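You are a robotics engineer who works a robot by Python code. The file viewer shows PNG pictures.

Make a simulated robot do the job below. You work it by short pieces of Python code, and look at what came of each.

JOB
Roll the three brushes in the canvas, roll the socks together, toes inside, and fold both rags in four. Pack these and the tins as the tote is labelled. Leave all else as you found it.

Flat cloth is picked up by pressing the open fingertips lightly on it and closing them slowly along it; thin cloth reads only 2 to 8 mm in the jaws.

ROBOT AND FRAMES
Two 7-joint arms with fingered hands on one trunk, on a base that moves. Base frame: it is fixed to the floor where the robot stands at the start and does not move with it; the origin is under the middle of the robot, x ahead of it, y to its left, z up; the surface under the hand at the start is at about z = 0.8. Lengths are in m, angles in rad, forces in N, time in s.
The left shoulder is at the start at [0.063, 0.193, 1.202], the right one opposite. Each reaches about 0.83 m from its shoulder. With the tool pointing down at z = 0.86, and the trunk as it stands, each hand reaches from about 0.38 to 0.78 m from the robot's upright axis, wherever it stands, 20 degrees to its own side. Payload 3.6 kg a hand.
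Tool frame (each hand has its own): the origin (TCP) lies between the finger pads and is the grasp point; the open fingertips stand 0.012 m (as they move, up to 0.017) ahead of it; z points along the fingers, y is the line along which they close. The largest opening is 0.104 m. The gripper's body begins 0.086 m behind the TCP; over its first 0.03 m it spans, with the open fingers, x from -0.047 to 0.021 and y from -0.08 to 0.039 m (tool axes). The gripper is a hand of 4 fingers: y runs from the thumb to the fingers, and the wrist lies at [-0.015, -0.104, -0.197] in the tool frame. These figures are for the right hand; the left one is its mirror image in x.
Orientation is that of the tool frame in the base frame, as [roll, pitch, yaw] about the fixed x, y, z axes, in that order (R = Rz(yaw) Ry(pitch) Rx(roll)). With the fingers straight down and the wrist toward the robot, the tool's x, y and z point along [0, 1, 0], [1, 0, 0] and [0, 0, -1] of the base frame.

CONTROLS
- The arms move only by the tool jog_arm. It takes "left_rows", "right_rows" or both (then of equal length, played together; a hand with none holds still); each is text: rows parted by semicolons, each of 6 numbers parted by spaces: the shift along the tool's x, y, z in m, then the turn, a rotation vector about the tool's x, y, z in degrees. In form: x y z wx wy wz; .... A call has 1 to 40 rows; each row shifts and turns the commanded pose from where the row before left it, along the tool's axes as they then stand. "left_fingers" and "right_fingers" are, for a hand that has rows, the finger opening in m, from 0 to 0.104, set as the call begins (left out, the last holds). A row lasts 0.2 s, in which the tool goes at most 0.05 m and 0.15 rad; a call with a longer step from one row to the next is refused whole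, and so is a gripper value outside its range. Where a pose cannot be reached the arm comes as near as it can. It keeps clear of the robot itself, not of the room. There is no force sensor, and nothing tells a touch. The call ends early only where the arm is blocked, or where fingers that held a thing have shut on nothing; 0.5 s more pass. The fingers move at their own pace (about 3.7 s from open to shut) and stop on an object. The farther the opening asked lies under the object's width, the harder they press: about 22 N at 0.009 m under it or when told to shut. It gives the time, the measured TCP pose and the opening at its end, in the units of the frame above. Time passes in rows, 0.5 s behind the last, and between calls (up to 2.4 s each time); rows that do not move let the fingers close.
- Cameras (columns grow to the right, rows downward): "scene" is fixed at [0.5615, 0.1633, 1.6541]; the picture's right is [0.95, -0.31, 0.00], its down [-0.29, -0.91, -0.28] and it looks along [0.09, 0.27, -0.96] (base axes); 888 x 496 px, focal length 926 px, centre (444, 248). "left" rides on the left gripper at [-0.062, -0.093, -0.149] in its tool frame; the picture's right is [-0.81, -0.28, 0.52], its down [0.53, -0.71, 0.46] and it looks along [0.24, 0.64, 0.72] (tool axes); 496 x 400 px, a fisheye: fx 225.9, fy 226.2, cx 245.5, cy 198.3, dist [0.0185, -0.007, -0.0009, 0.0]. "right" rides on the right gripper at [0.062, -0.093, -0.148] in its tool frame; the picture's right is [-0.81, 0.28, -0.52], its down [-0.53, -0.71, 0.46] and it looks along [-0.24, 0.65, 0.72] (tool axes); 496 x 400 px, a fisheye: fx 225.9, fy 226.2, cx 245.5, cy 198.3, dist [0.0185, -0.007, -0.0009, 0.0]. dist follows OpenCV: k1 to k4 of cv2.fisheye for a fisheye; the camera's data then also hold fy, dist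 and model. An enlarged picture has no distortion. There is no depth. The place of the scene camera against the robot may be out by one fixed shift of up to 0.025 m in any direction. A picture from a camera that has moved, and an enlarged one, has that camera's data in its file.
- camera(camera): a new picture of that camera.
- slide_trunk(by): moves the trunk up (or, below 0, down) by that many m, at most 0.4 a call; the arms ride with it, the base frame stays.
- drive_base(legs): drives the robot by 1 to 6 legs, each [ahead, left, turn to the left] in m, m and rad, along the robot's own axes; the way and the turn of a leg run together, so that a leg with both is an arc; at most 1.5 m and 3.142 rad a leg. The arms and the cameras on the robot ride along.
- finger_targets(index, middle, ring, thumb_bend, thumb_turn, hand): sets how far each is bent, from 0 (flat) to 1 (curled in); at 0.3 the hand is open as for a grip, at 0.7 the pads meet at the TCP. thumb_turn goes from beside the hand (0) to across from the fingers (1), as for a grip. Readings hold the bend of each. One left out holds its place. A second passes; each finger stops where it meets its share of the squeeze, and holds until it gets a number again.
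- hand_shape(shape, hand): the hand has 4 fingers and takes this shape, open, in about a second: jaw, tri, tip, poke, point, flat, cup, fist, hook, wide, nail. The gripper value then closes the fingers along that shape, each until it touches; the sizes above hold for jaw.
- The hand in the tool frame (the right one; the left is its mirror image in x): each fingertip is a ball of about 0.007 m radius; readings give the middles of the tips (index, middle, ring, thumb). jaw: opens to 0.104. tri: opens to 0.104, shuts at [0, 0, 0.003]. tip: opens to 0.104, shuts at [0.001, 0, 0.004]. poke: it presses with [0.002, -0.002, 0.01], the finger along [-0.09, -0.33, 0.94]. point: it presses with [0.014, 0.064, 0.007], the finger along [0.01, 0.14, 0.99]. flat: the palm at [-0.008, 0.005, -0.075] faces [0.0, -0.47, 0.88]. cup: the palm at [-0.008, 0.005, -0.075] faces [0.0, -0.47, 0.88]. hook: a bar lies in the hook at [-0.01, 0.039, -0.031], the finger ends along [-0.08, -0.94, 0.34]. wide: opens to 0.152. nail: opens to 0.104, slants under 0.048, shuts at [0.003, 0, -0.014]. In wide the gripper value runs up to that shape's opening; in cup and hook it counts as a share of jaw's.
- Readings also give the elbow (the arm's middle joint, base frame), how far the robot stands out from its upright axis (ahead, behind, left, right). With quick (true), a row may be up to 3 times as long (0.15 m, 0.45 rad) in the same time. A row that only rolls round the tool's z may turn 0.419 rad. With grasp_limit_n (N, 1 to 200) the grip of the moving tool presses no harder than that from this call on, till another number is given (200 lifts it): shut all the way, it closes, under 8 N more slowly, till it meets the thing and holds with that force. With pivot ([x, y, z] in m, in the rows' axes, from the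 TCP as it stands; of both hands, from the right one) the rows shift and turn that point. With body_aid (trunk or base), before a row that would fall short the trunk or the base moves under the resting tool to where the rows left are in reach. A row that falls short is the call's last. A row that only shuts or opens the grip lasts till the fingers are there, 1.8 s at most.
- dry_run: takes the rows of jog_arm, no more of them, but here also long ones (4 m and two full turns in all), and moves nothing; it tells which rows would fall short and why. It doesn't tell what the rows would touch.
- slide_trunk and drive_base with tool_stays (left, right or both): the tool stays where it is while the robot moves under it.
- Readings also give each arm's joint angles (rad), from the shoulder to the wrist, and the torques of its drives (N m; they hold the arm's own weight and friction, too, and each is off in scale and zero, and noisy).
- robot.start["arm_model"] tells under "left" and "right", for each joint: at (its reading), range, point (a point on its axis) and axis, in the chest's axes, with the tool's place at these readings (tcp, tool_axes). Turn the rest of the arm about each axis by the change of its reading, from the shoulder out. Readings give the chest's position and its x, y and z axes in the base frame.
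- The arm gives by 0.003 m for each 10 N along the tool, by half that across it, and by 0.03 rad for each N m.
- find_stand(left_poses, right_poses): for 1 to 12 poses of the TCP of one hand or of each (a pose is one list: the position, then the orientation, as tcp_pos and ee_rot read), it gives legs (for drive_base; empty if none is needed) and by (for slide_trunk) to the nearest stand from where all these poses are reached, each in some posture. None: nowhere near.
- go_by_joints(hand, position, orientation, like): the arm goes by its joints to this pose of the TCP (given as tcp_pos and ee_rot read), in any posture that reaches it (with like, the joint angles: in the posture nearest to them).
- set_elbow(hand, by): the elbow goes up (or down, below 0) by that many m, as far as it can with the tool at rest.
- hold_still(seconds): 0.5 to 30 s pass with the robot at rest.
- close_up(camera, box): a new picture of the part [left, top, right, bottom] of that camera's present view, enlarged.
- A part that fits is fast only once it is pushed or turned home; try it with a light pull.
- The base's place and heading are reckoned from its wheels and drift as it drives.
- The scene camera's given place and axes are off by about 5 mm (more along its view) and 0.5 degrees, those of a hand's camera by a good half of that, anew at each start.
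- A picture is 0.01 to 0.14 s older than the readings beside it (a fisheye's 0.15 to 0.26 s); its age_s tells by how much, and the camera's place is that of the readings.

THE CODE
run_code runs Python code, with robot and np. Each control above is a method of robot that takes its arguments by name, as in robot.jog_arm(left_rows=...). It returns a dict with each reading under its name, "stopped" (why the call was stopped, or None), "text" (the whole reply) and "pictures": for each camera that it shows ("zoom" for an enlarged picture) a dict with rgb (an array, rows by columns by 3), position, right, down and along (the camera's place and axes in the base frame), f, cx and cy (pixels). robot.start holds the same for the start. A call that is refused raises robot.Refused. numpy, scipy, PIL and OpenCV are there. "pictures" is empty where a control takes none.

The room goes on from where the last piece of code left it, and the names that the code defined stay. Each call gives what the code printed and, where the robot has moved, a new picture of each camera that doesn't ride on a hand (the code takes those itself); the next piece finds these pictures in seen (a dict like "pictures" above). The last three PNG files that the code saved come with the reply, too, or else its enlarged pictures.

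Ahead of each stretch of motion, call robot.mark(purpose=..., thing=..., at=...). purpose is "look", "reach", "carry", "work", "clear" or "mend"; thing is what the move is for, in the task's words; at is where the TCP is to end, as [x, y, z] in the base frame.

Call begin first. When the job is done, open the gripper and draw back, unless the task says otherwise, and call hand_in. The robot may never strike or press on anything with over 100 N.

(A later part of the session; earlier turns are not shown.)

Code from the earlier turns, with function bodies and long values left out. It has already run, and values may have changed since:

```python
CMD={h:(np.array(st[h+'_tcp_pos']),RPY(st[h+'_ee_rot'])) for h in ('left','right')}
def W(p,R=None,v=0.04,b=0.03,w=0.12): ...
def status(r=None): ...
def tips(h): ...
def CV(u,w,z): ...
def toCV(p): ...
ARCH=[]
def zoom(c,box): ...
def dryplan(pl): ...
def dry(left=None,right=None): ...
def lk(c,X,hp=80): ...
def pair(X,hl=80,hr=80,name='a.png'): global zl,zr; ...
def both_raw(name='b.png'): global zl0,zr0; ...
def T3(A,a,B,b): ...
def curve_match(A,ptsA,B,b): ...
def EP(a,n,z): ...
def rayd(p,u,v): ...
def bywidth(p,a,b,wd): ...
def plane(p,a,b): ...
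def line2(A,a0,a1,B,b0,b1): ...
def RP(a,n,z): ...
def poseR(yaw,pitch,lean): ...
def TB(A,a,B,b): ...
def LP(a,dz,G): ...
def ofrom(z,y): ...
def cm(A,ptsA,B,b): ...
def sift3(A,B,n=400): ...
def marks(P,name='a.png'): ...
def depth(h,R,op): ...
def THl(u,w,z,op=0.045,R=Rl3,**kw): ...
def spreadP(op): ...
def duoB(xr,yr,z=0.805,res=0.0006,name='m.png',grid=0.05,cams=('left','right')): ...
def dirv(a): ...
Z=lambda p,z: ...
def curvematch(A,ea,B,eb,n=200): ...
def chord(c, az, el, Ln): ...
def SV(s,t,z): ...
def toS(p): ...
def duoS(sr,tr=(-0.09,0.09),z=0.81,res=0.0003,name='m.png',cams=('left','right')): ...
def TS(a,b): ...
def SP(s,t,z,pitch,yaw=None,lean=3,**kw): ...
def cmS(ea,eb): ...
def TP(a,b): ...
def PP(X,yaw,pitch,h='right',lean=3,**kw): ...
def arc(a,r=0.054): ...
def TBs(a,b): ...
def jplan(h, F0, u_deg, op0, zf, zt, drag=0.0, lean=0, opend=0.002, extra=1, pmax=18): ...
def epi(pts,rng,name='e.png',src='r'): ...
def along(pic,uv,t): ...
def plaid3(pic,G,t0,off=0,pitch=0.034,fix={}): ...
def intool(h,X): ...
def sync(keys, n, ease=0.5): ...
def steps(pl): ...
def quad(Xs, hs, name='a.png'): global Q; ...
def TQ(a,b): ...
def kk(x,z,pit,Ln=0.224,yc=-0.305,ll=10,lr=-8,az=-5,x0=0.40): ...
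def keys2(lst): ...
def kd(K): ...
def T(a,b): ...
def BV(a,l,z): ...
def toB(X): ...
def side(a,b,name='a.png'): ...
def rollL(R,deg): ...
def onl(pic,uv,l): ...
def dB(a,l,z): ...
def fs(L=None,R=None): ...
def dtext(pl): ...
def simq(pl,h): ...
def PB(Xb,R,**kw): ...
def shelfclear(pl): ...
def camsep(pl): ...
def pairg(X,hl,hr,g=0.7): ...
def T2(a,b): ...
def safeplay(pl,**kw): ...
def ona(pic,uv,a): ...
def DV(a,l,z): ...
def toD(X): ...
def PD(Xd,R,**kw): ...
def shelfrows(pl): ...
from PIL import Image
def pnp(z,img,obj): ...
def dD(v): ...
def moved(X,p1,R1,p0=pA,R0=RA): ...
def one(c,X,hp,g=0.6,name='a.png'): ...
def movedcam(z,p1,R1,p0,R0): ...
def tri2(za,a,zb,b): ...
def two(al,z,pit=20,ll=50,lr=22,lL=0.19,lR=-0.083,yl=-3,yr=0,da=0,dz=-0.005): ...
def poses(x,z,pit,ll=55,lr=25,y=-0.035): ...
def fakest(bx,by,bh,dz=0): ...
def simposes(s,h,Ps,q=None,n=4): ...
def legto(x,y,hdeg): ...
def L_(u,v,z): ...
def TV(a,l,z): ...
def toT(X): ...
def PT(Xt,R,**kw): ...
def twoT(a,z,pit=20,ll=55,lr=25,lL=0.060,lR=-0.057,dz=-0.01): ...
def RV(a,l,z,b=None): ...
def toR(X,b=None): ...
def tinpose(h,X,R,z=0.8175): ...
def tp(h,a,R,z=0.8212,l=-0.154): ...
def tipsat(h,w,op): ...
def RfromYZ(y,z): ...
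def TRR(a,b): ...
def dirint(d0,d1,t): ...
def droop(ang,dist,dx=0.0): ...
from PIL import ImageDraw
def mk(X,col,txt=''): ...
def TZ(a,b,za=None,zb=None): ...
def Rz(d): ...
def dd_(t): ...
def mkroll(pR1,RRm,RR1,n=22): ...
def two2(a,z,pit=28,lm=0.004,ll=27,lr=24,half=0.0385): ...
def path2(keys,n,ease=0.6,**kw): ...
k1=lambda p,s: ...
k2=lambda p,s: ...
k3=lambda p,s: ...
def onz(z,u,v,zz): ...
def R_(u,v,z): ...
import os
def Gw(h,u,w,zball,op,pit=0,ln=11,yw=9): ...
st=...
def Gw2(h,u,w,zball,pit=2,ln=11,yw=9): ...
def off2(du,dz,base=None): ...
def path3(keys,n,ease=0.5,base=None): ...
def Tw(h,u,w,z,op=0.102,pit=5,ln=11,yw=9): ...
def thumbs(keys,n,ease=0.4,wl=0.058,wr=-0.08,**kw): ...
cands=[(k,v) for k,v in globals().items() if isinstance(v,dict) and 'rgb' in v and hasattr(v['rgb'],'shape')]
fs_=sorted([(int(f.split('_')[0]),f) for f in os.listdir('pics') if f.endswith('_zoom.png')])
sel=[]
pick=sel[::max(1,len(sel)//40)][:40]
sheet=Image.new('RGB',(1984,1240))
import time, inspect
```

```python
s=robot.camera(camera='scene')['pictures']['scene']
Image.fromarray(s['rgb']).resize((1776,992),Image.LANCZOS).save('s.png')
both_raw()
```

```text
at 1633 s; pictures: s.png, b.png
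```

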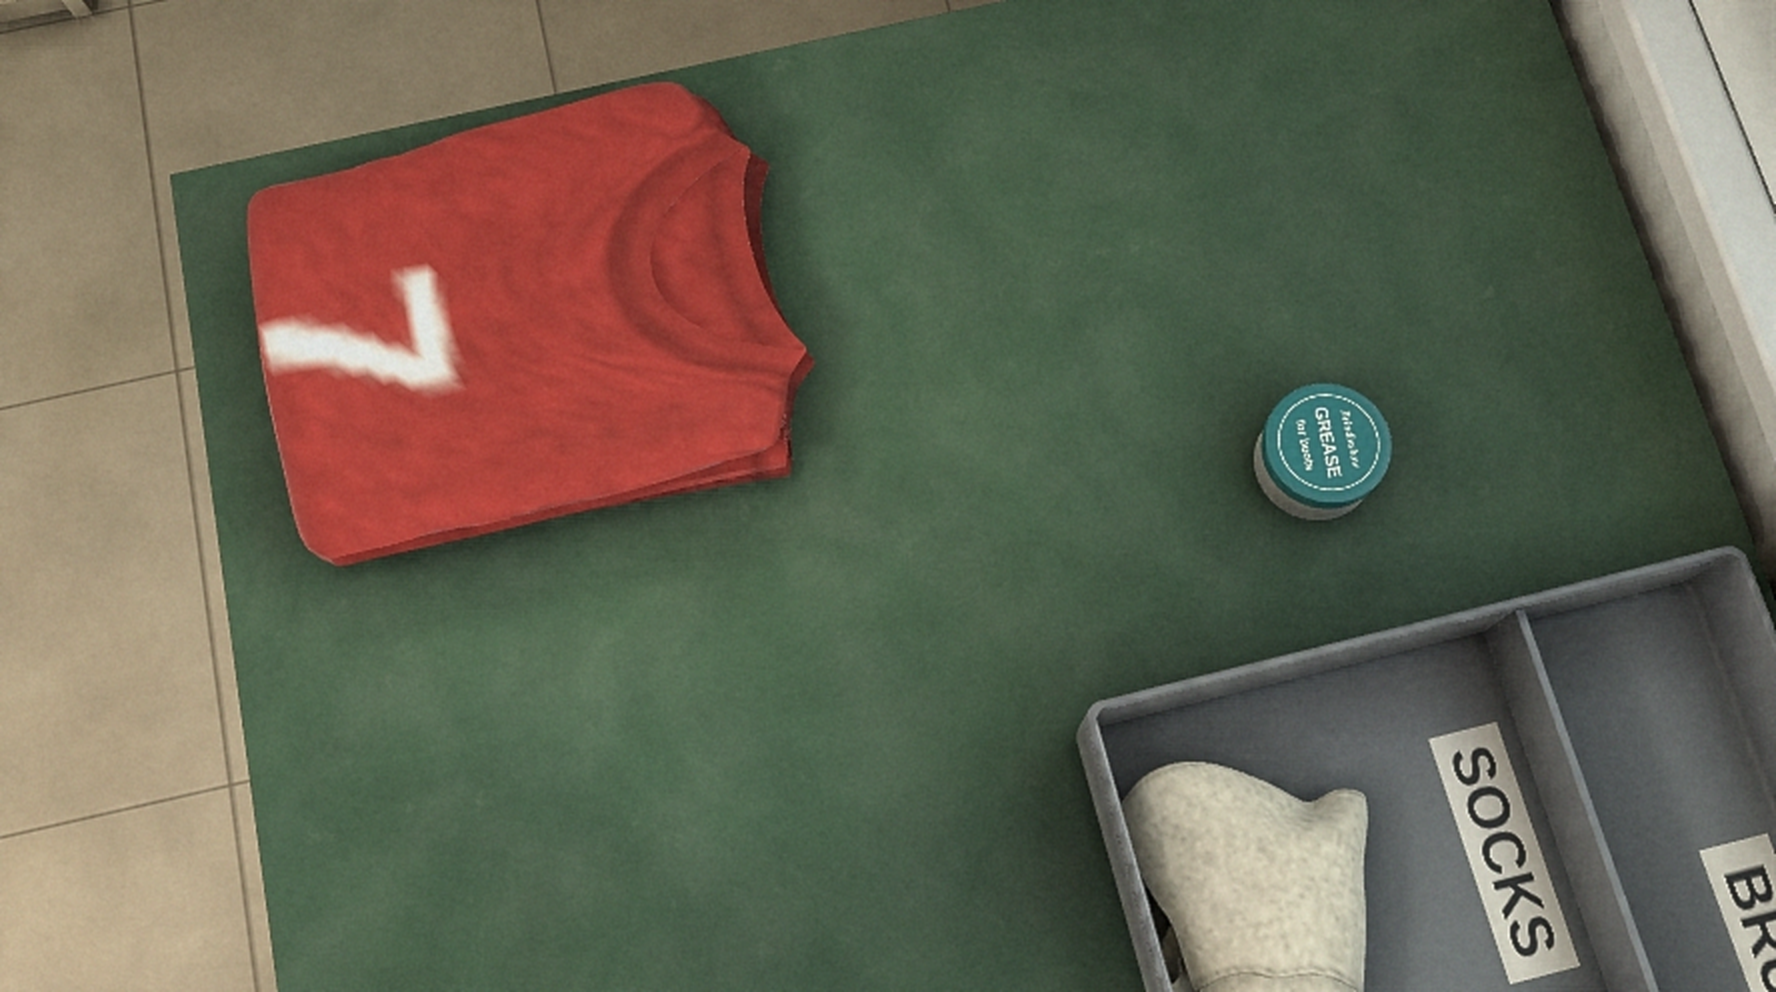

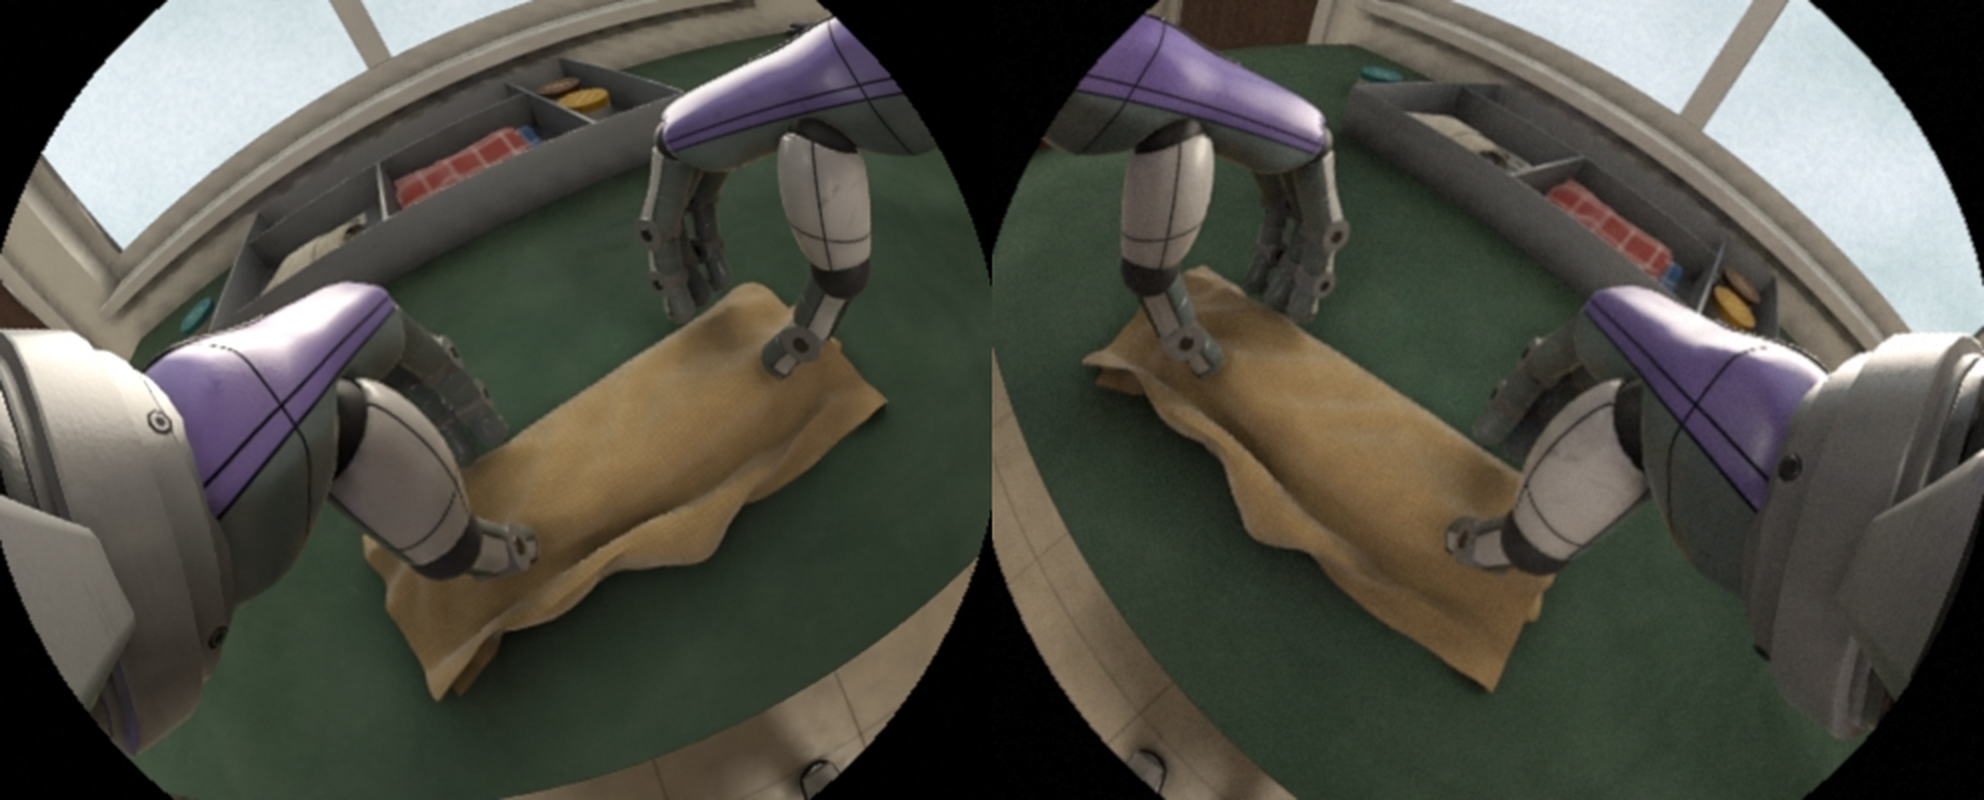

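```python
pairg(CV(-0.005,0,0.81),125,125,0.7)
for h in ('left','right'): print(h, np.round([toCV(t) for t in tips(h)],4))
```

```text
right pic starts at col 992 (992, 992, 3) (992, 992, 3)
left [[ 0.0356  0.0427  0.84  ]
 [ 0.0367  0.0598  0.838 ]
 [ 0.0376  0.0759  0.8369]
 [-0.012   0.0559  0.8393]]
right [[ 0.0382 -0.0645  0.8387]
 [ 0.04   -0.0802  0.8356]
 [ 0.0425 -0.0976  0.8366]
 [-0.0102 -0.076   0.8379]]
at 1633 s; pictures: a.png
```

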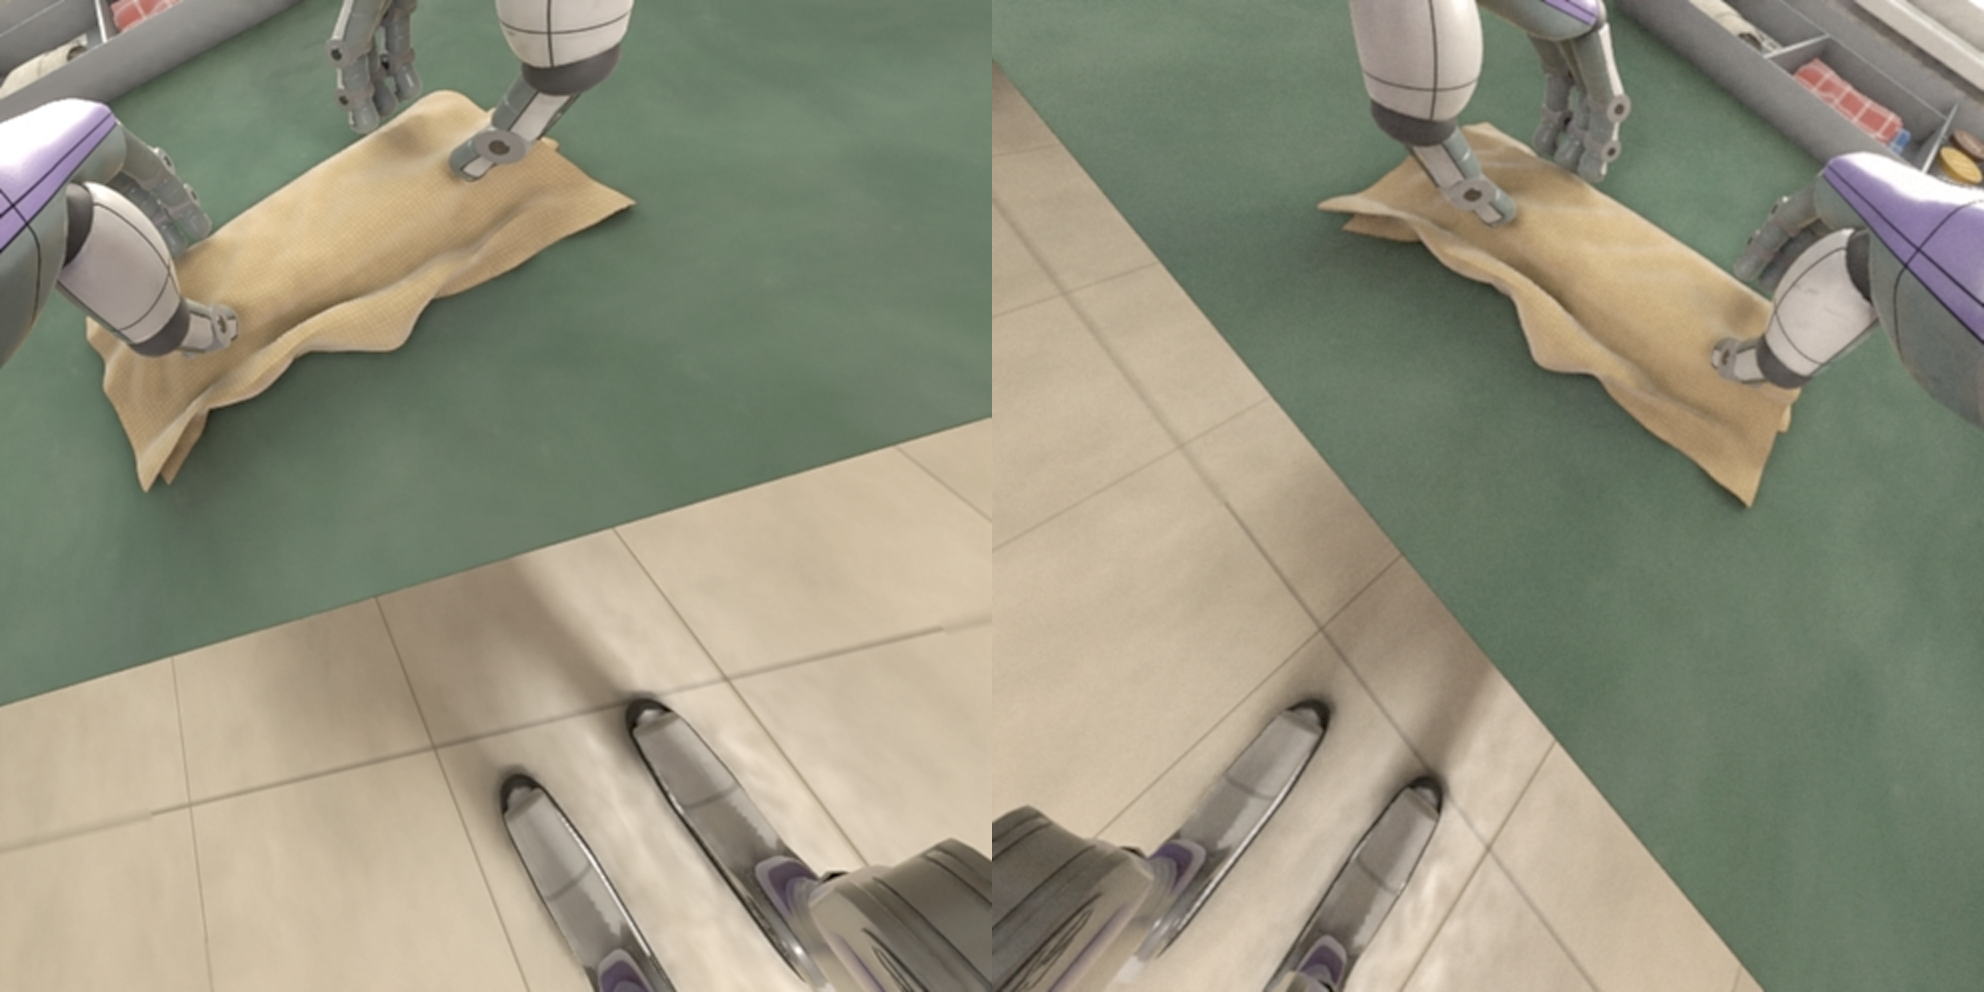

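```python
import linecache
fn=inspect.getsourcefile(thumbs) or thumbs.__code__.co_filename
print(thumbs.__code__.co_filename, Tw.__code__.co_filename, Gw2.__code__.co_filename, path3.__code__.co_filename, CV.__code__.co_filename)
```

```text
code724 code724 code719 code722 code12
at 1633 s; pictures: none, as the robot has not moved
```

```python
import re
print(st['left_fingertips'],st['right_fingertips'])
for ln,yw in ((11,9),(9,11),(8,13),(7,15)):
    pl=thumbs([(-0.021,-0.021,0.811)],2,op=0.066,pit=2,ln=ln,yw=yw,wl=0.056,wr=-0.076)
    print(ln,yw,camsep(pl))
    for h in ('left','right'):
        p,R=pl[h][-1]; print('   ',h,np.round([toCV(t) for t in tipsat(h,W(p,R),0.050)],4).tolist())
```

```text
[[-0.0058, 0.0228, 0.0035], [0.0113, 0.0213, 0.0022], [0.0273, 0.0197, 0.0001], [-0.0003, -0.0262, 0.0014]] [[0.0055, 0.0253, 0.0045], [-0.0106, 0.0245, 0.0045], [-0.0276, 0.0244, 0.0001], [0.0019, -0.0243, 0.0027]]
11 9 0.08686048982892595
    left [[0.0501, 0.0385, 0.8132], [0.0528, 0.055, 0.81], [0.0555, 0.0722, 0.8107], [-0.0131, 0.0547, 0.8108]]
    right [[0.0501, -0.0585, 0.8132], [0.0528, -0.075, 0.81], [0.0555, -0.0922, 0.8107], [-0.0131, -0.0747, 0.8108]]
9 11 0.08029632440626217
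    left [[0.0495, 0.036, 0.813], [0.0528, 0.0525, 0.8103], [0.056, 0.0696, 0.8116], [-0.0131, 0.0544, 0.8108]]
    right [[0.0495, -0.056, 0.813], [0.0528, -0.0725, 0.8103], [0.056, -0.0896, 0.8116], [-0.0131, -0.0744, 0.8108]]
8 13 0.07940193974133507
    left [[0.0487, 0.0336, 0.8129], [0.0526, 0.05, 0.8105], [0.0564, 0.0669, 0.8121], [-0.0132, 0.0541, 0.8108]]
    right [[0.0487, -0.0536, 0.8129], [0.0526, -0.07, 0.8105], [0.0564, -0.0869, 0.8121], [-0.0132, -0.0741, 0.8108]]
7 15 0.07867816445060372
    left [[0.0479, 0.0312, 0.8128], [0.0523, 0.0475, 0.8107], [0.0568, 0.0642, 0.8126], [-0.0133, 0.0539, 0.8108]]
    right [[0.0479, -0.0512, 0.8128], [0.0523, -0.0675, 0.8107], [0.0568, -0.0842, 0.8126], [-0.0133, -0.0739, 0.8108]]
at 1633 s; pictures: none, as the robot has not moved
```

```python
kw=dict(op=0.066,pit=1.2,wl=0.058,wr=-0.078)
pl=thumbs([(-0.021,-0.021,0.8375),(-0.0225,-0.0225,0.835),(-0.0225,-0.0225,0.824),(-0.0205,-0.0205,0.8112)],18,ease=0.3,**kw)
print(camsep(pl))
robot.mark(purpose='mend',thing='canvas roll with the brushes',at=pl['left'][-1][0].tolist())
if safeplay(pl,lf=0.066,rf=0.066,grasp_limit_n=20):
    for h in ('left','right'): print([toCV(t).round(4).tolist() for t in tips(h)])
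    pairg(CV(0.0,-0.01,0.815),110,110,0.7)
```

```text
0.09016606173410122
left: p=[0.4311 0.0532 0.8147] err=[-0.2 -0.   0.2]mm 0.4deg open=0.0647 q=[ 0.96  0.34 -0.53  2.01  0.36 -1.49  0.61]
right: p=[ 0.4392 -0.0704  0.8147] err=[0.3 0.4 0.2]mm 0.2deg open=0.0638 q=[ 1.23  0.66 -0.9   2.01  0.57 -1.28  0.92]
t 1636.6 stopped None chest [-0.025, -0.0262, 1.1392] base [-0.0833, -0.0304, 0.05]
[[0.0582, 0.0398, 0.8123], [0.0607, 0.0556, 0.8098], [0.0643, 0.0726, 0.8103], [-0.0213, 0.0575, 0.8111]]
[[0.0591, -0.0592, 0.8126], [0.0613, -0.0754, 0.8096], [0.0647, -0.0918, 0.8109], [-0.0207, -0.0767, 0.8111]]
right pic starts at col 992 (992, 992, 3) (992, 992, 3)
at 1637 s; pictures: scene, a.png
```

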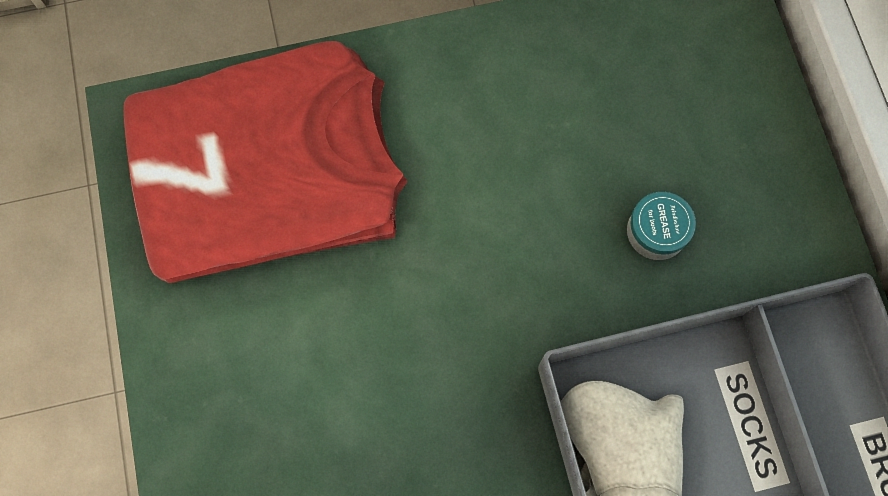

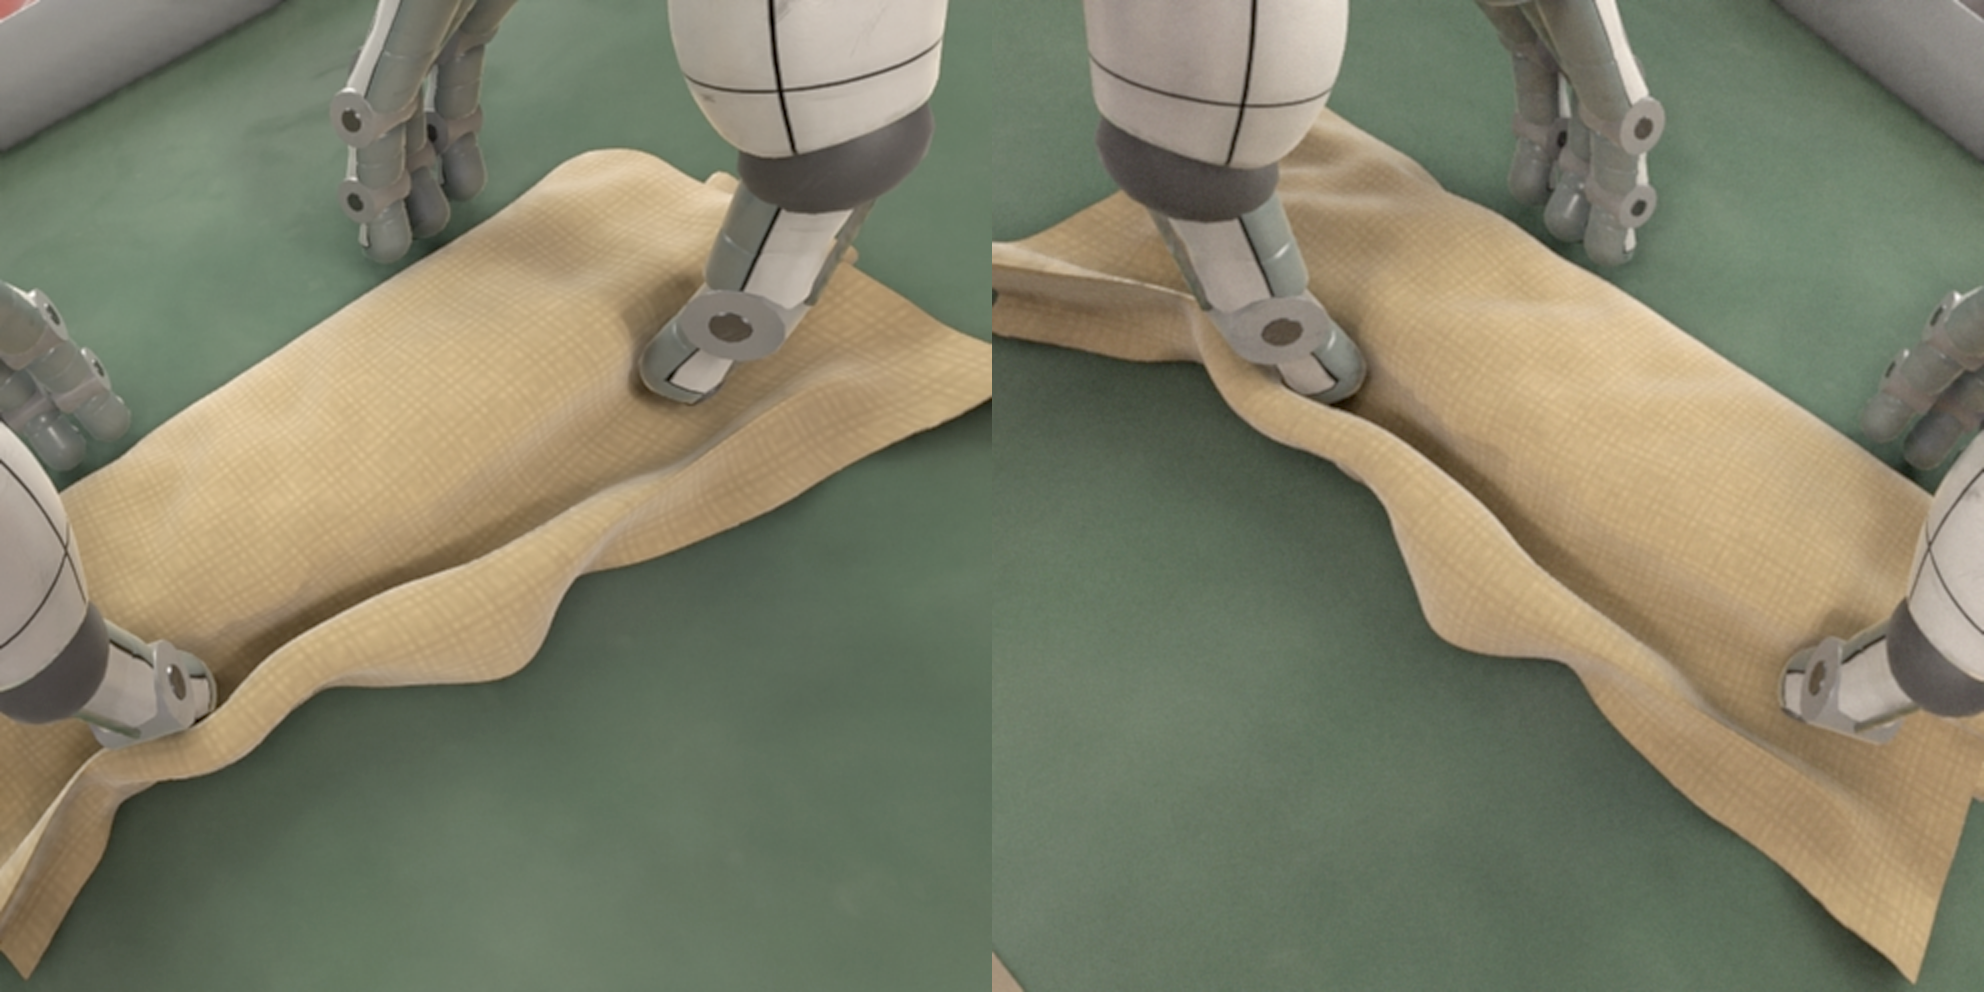

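```python
pL,RL=CMD['left']; pR,RR=CMD['right']
pl=path3([(-0.006,-0.0008)],10,ease=0.1); pl={h:pl[h]+[pl[h][-1]]*4 for h in pl}
robot.mark(purpose='work',thing='canvas roll with the brushes',at=pl['left'][-1][0].tolist())
if safeplay(pl,lf=0.008,rf=0.008,grasp_limit_n=4):
    for h in ('left','right'): print([toCV(t).round(4).tolist() for t in tips(h)])
    pairg(CV(0.0,-0.01,0.815),110,110,0.7)
```

```text
left: p=[0.4254 0.0529 0.815 ] err=[0.1 0.  1.3]mm 0.1deg open=0.0443 q=[ 0.95  0.35 -0.52  2.03  0.37 -1.49  0.61]
right: p=[ 0.4328 -0.0706  0.8142] err=[-0.1  0.6  0.5]mm 0.3deg open=0.0483 q=[ 1.21  0.67 -0.9   2.03  0.56 -1.29  0.94]
t 1640.5 stopped None chest [-0.0252, -0.0263, 1.1392] base [-0.0833, -0.0304, 0.05]
[[0.039, 0.0413, 0.8134], [0.0382, 0.0581, 0.8096], [0.0374, 0.0761, 0.8096], [-0.0237, 0.0562, 0.8108]]
[[0.0415, -0.0603, 0.8123], [0.0424, -0.0769, 0.809], [0.0415, -0.0944, 0.8085], [-0.0232, -0.0767, 0.8104]]
right pic starts at col 992 (992, 992, 3) (992, 992, 3)
at 1641 s; pictures: scene, a.png
```

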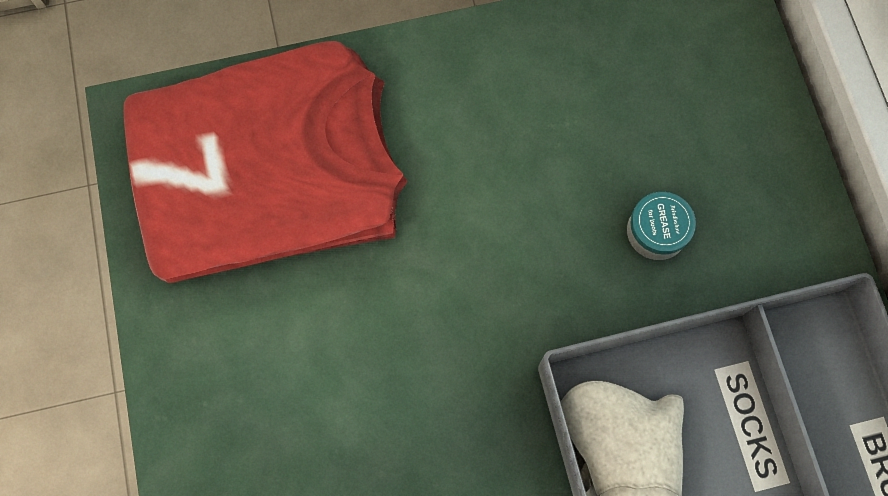

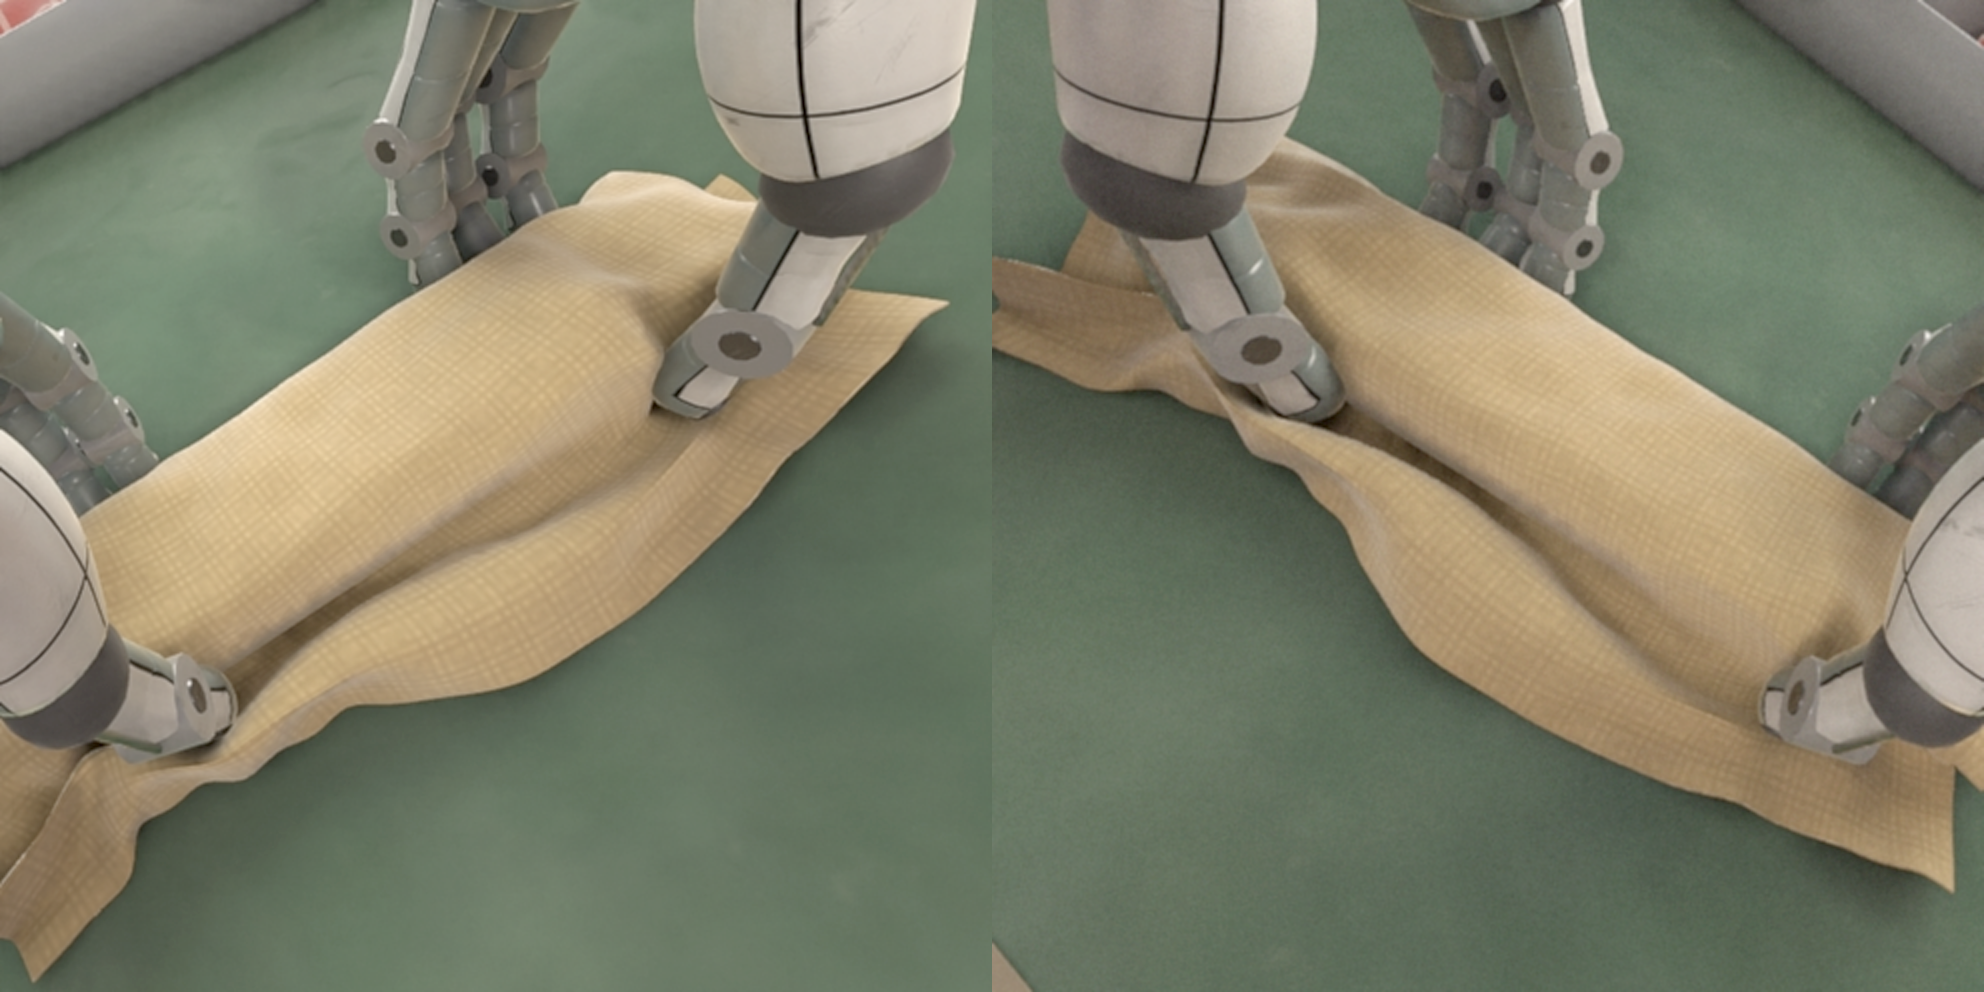

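```python
pL,RL=CMD['left']; pR,RR=CMD['right']
pl=path3([(0,0.006)],12,ease=0.0)
robot.mark(purpose='carry',thing='canvas roll with the brushes',at=(pL+[0,0,0.1]).tolist())
if safeplay(pl):
    for h in ('left','right'): print([toCV(t).round(4).tolist() for t in tips(h)])
    pairg(CV(0.0,-0.01,0.815),125,125,0.7)
```

```text
left: p=[0.4247 0.0525 0.8195] err=[-0.6 -0.4 -0.2]mm 0.2deg open=0.0441 q=[ 0.96  0.35 -0.52  2.04  0.37 -1.51  0.61]
right: p=[ 0.4324 -0.071   0.82  ] err=[-0.5  0.2  0.3]mm 0.2deg open=0.0479 q=[ 1.22  0.67 -0.9   2.04  0.57 -1.31  0.94]
t 1644.0 stopped None chest [-0.0249, -0.0263, 1.1392] base [-0.0833, -0.0304, 0.05]
[[0.0368, 0.0412, 0.8173], [0.0384, 0.058, 0.8127], [0.0352, 0.0755, 0.8139], [-0.0245, 0.0559, 0.8153]]
[[0.0411, -0.0607, 0.8181], [0.0419, -0.0773, 0.8148], [0.0414, -0.0954, 0.8142], [-0.0227, -0.0764, 0.8163]]
right pic starts at col 992 (992, 992, 3) (992, 992, 3)
at 1645 s; pictures: scene, a.png
```

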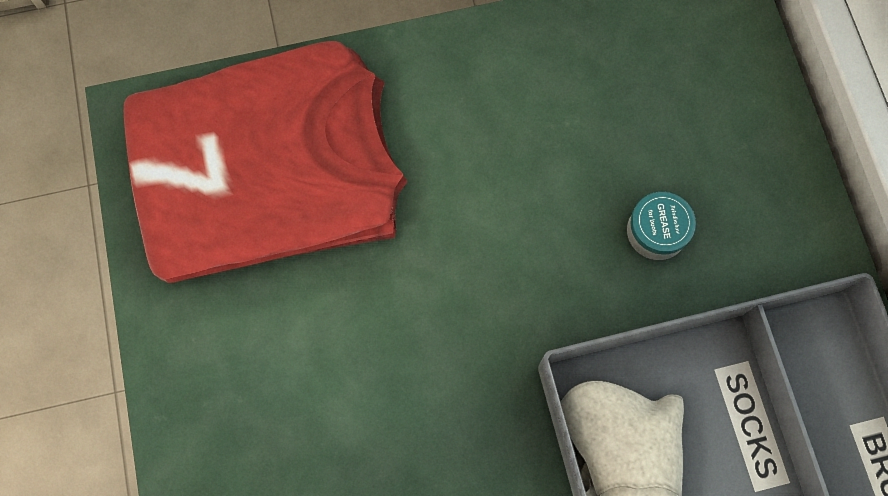

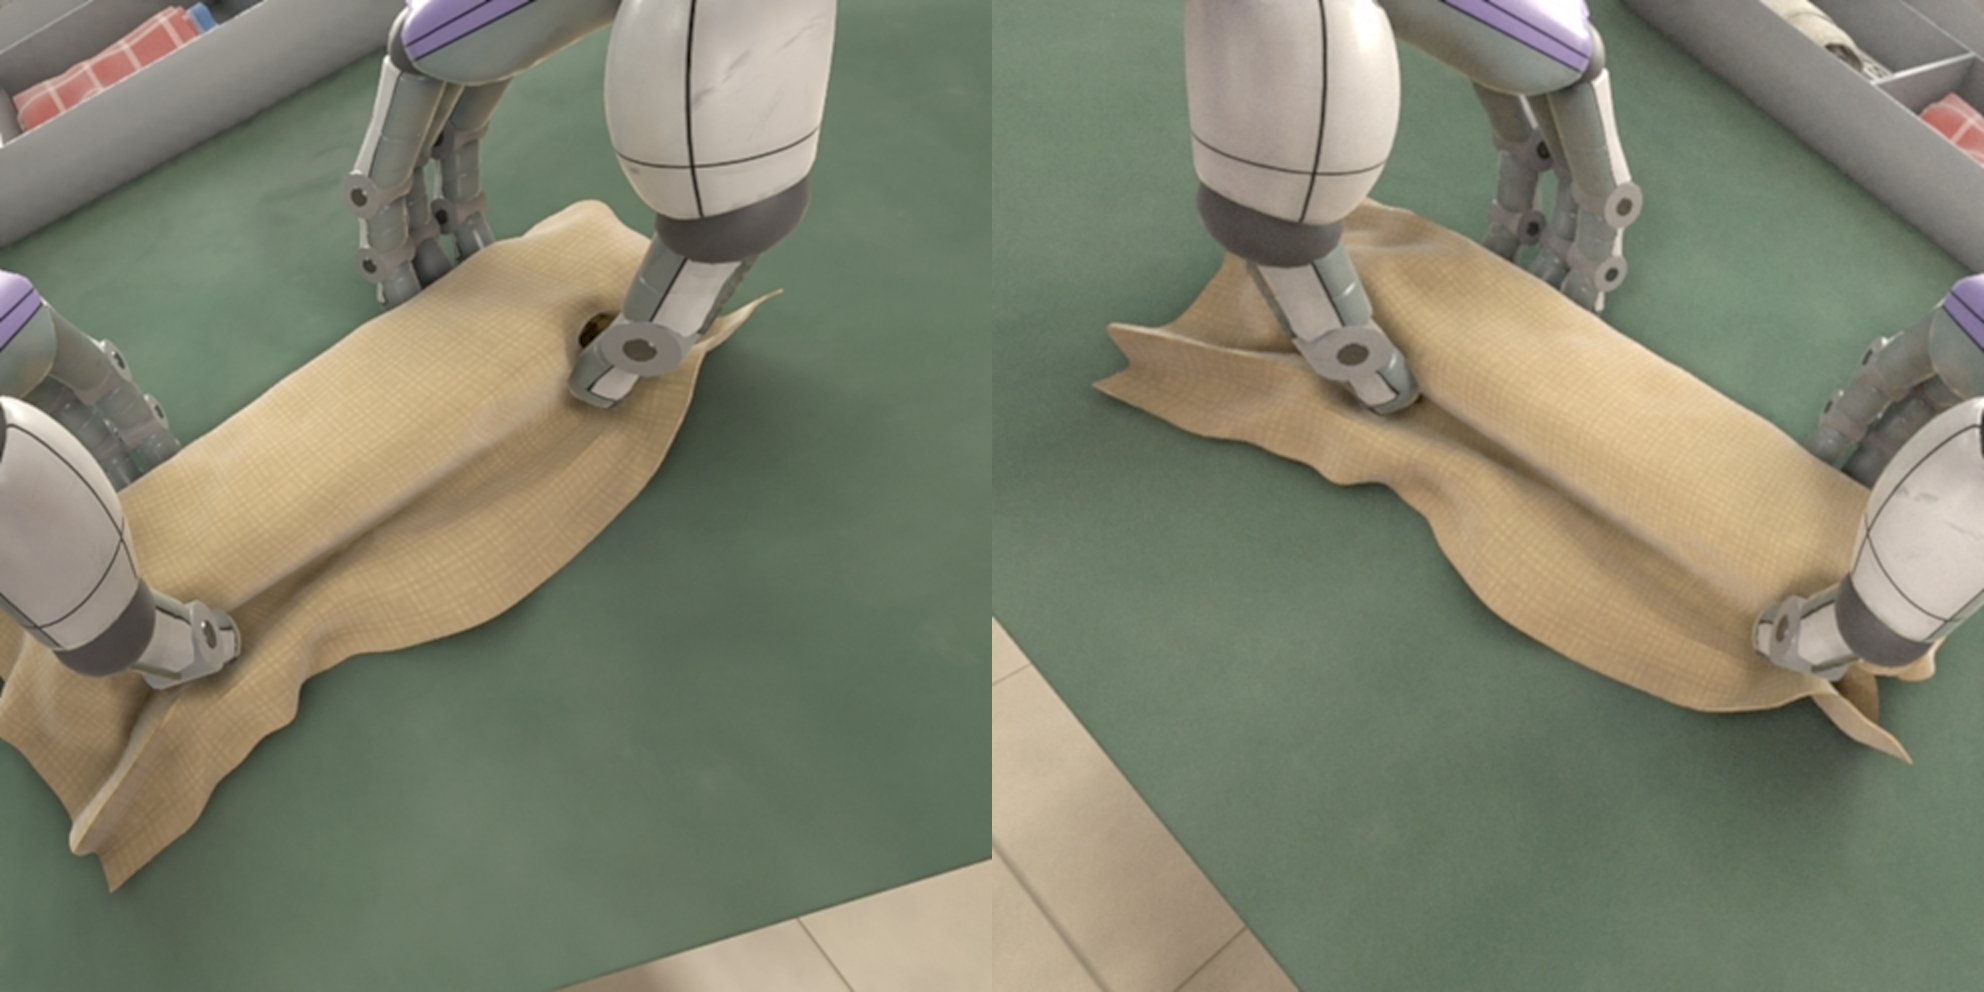

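```python
pairg(CV(-0.012,-0.085,0.822),35,55,0.6)
status()
```

```text
right pic starts at col 992 (992, 992, 3) (992, 992, 3)
left: p=[0.4247 0.0525 0.8195] err=[-0.6 -0.4 -0.2]mm 0.2deg open=0.0441 q=[ 0.96  0.35 -0.52  2.04  0.37 -1.51  0.61]
right: p=[ 0.4324 -0.071   0.82  ] err=[-0.5  0.2  0.3]mm 0.2deg open=0.0479 q=[ 1.22  0.67 -0.9   2.04  0.57 -1.31  0.94]
t 1644.0 stopped None chest [-0.0249, -0.0263, 1.1392] base [-0.0833, -0.0304, 0.05]
at 1648 s; pictures: a.png
```

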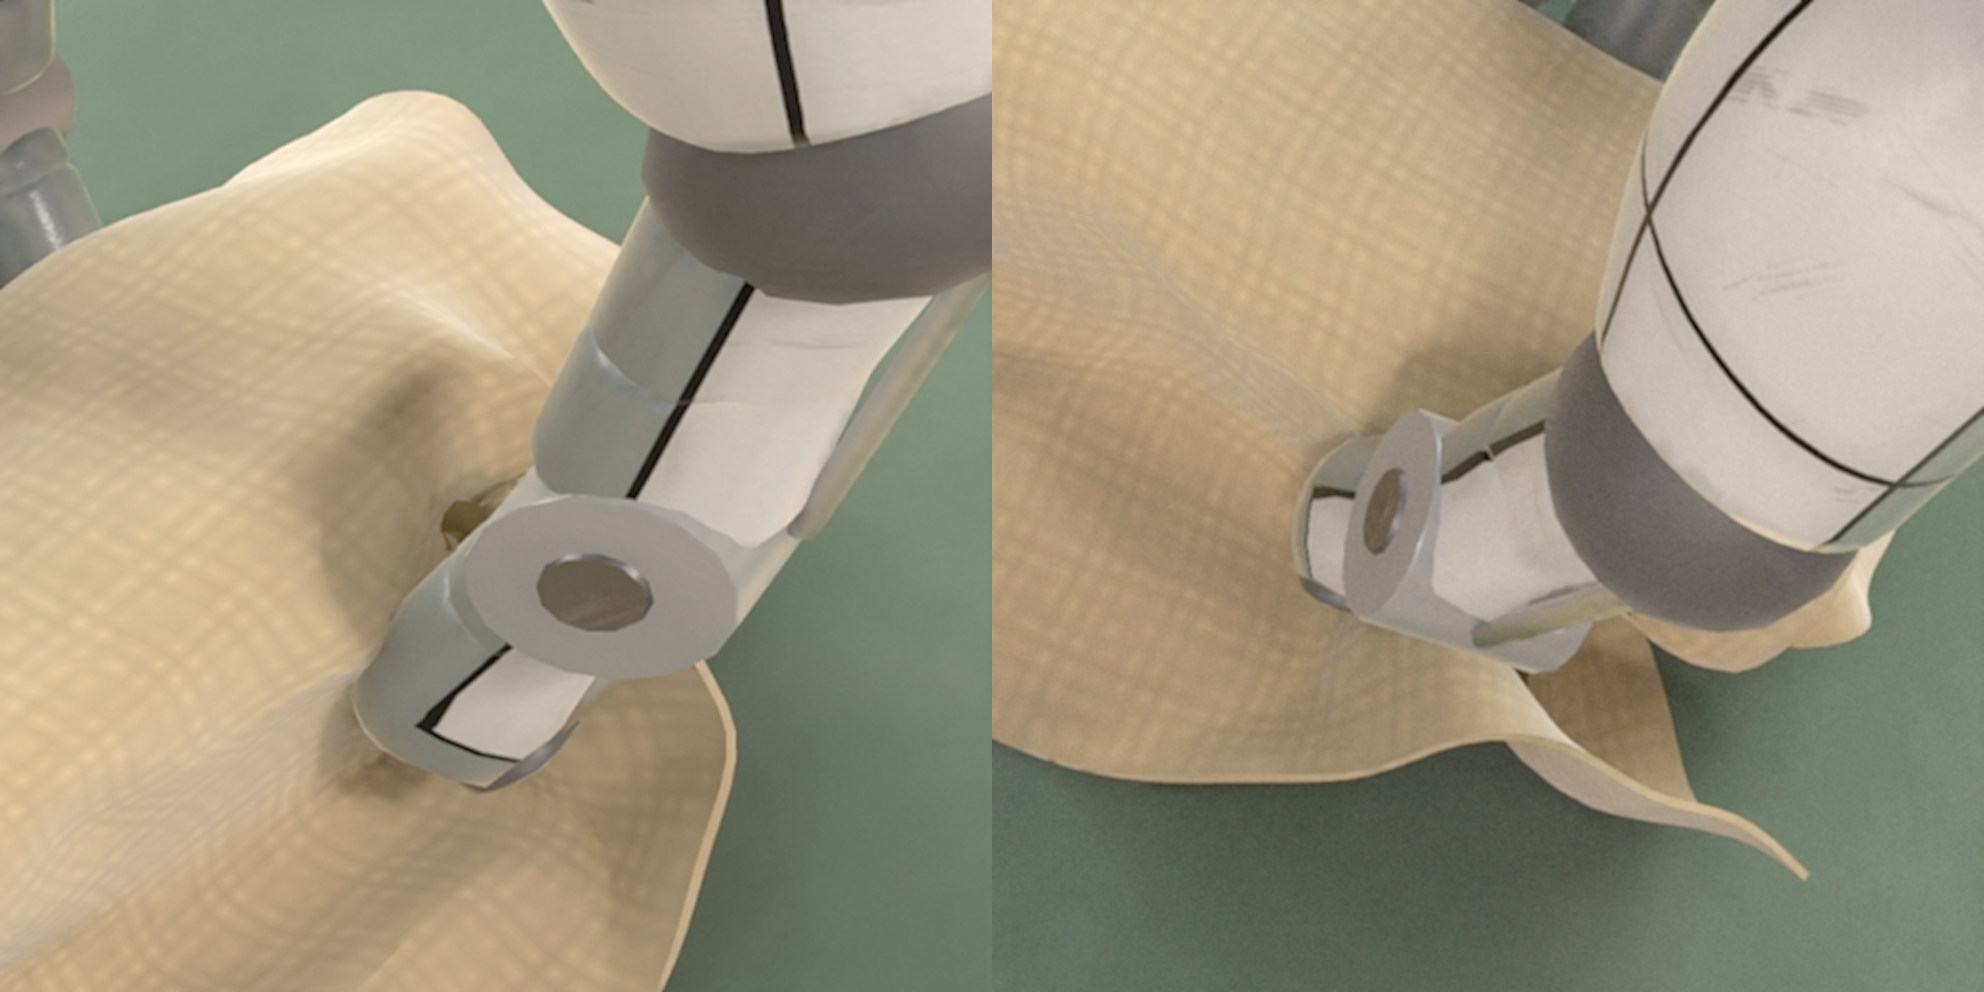

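```python
pL,RL=CMD['left']; pR,RR=CMD['right']
pl=path3([(0.0,0.012),(0.008,0.05)],11,ease=0.5)
if safeplay(pl):
    for h in ('left','right'): print([toCV(t).round(4).tolist() for t in tips(h)])
    pairg(CV(0.008,-0.01,0.86),130,130,0.7)
```

```text
left: p=[0.4329 0.0531 0.8698] err=[-0.4 -0.3  0.1]mm 0.2deg open=0.0433 q=[ 1.07  0.32 -0.49  2.06  0.43 -1.65  0.62]
right: p=[ 0.4408 -0.0704  0.8705] err=[-0.1  0.3  0.8]mm 0.2deg open=0.0479 q=[ 1.32  0.65 -0.84  2.07  0.67 -1.42  0.92]
t 1653.0 stopped None chest [-0.0249, -0.0262, 1.1392] base [-0.0833, -0.0304, 0.05]
[[0.045, 0.0413, 0.8676], [0.0467, 0.0581, 0.863], [0.0435, 0.0756, 0.8642], [-0.0162, 0.056, 0.8656]]
[[0.0495, -0.0606, 0.8686], [0.0504, -0.0771, 0.8653], [0.0491, -0.0948, 0.8641], [-0.0138, -0.0761, 0.8665]]
right pic starts at col 992 (992, 992, 3) (992, 992, 3)
at 1654 s; pictures: scene, a.png
```

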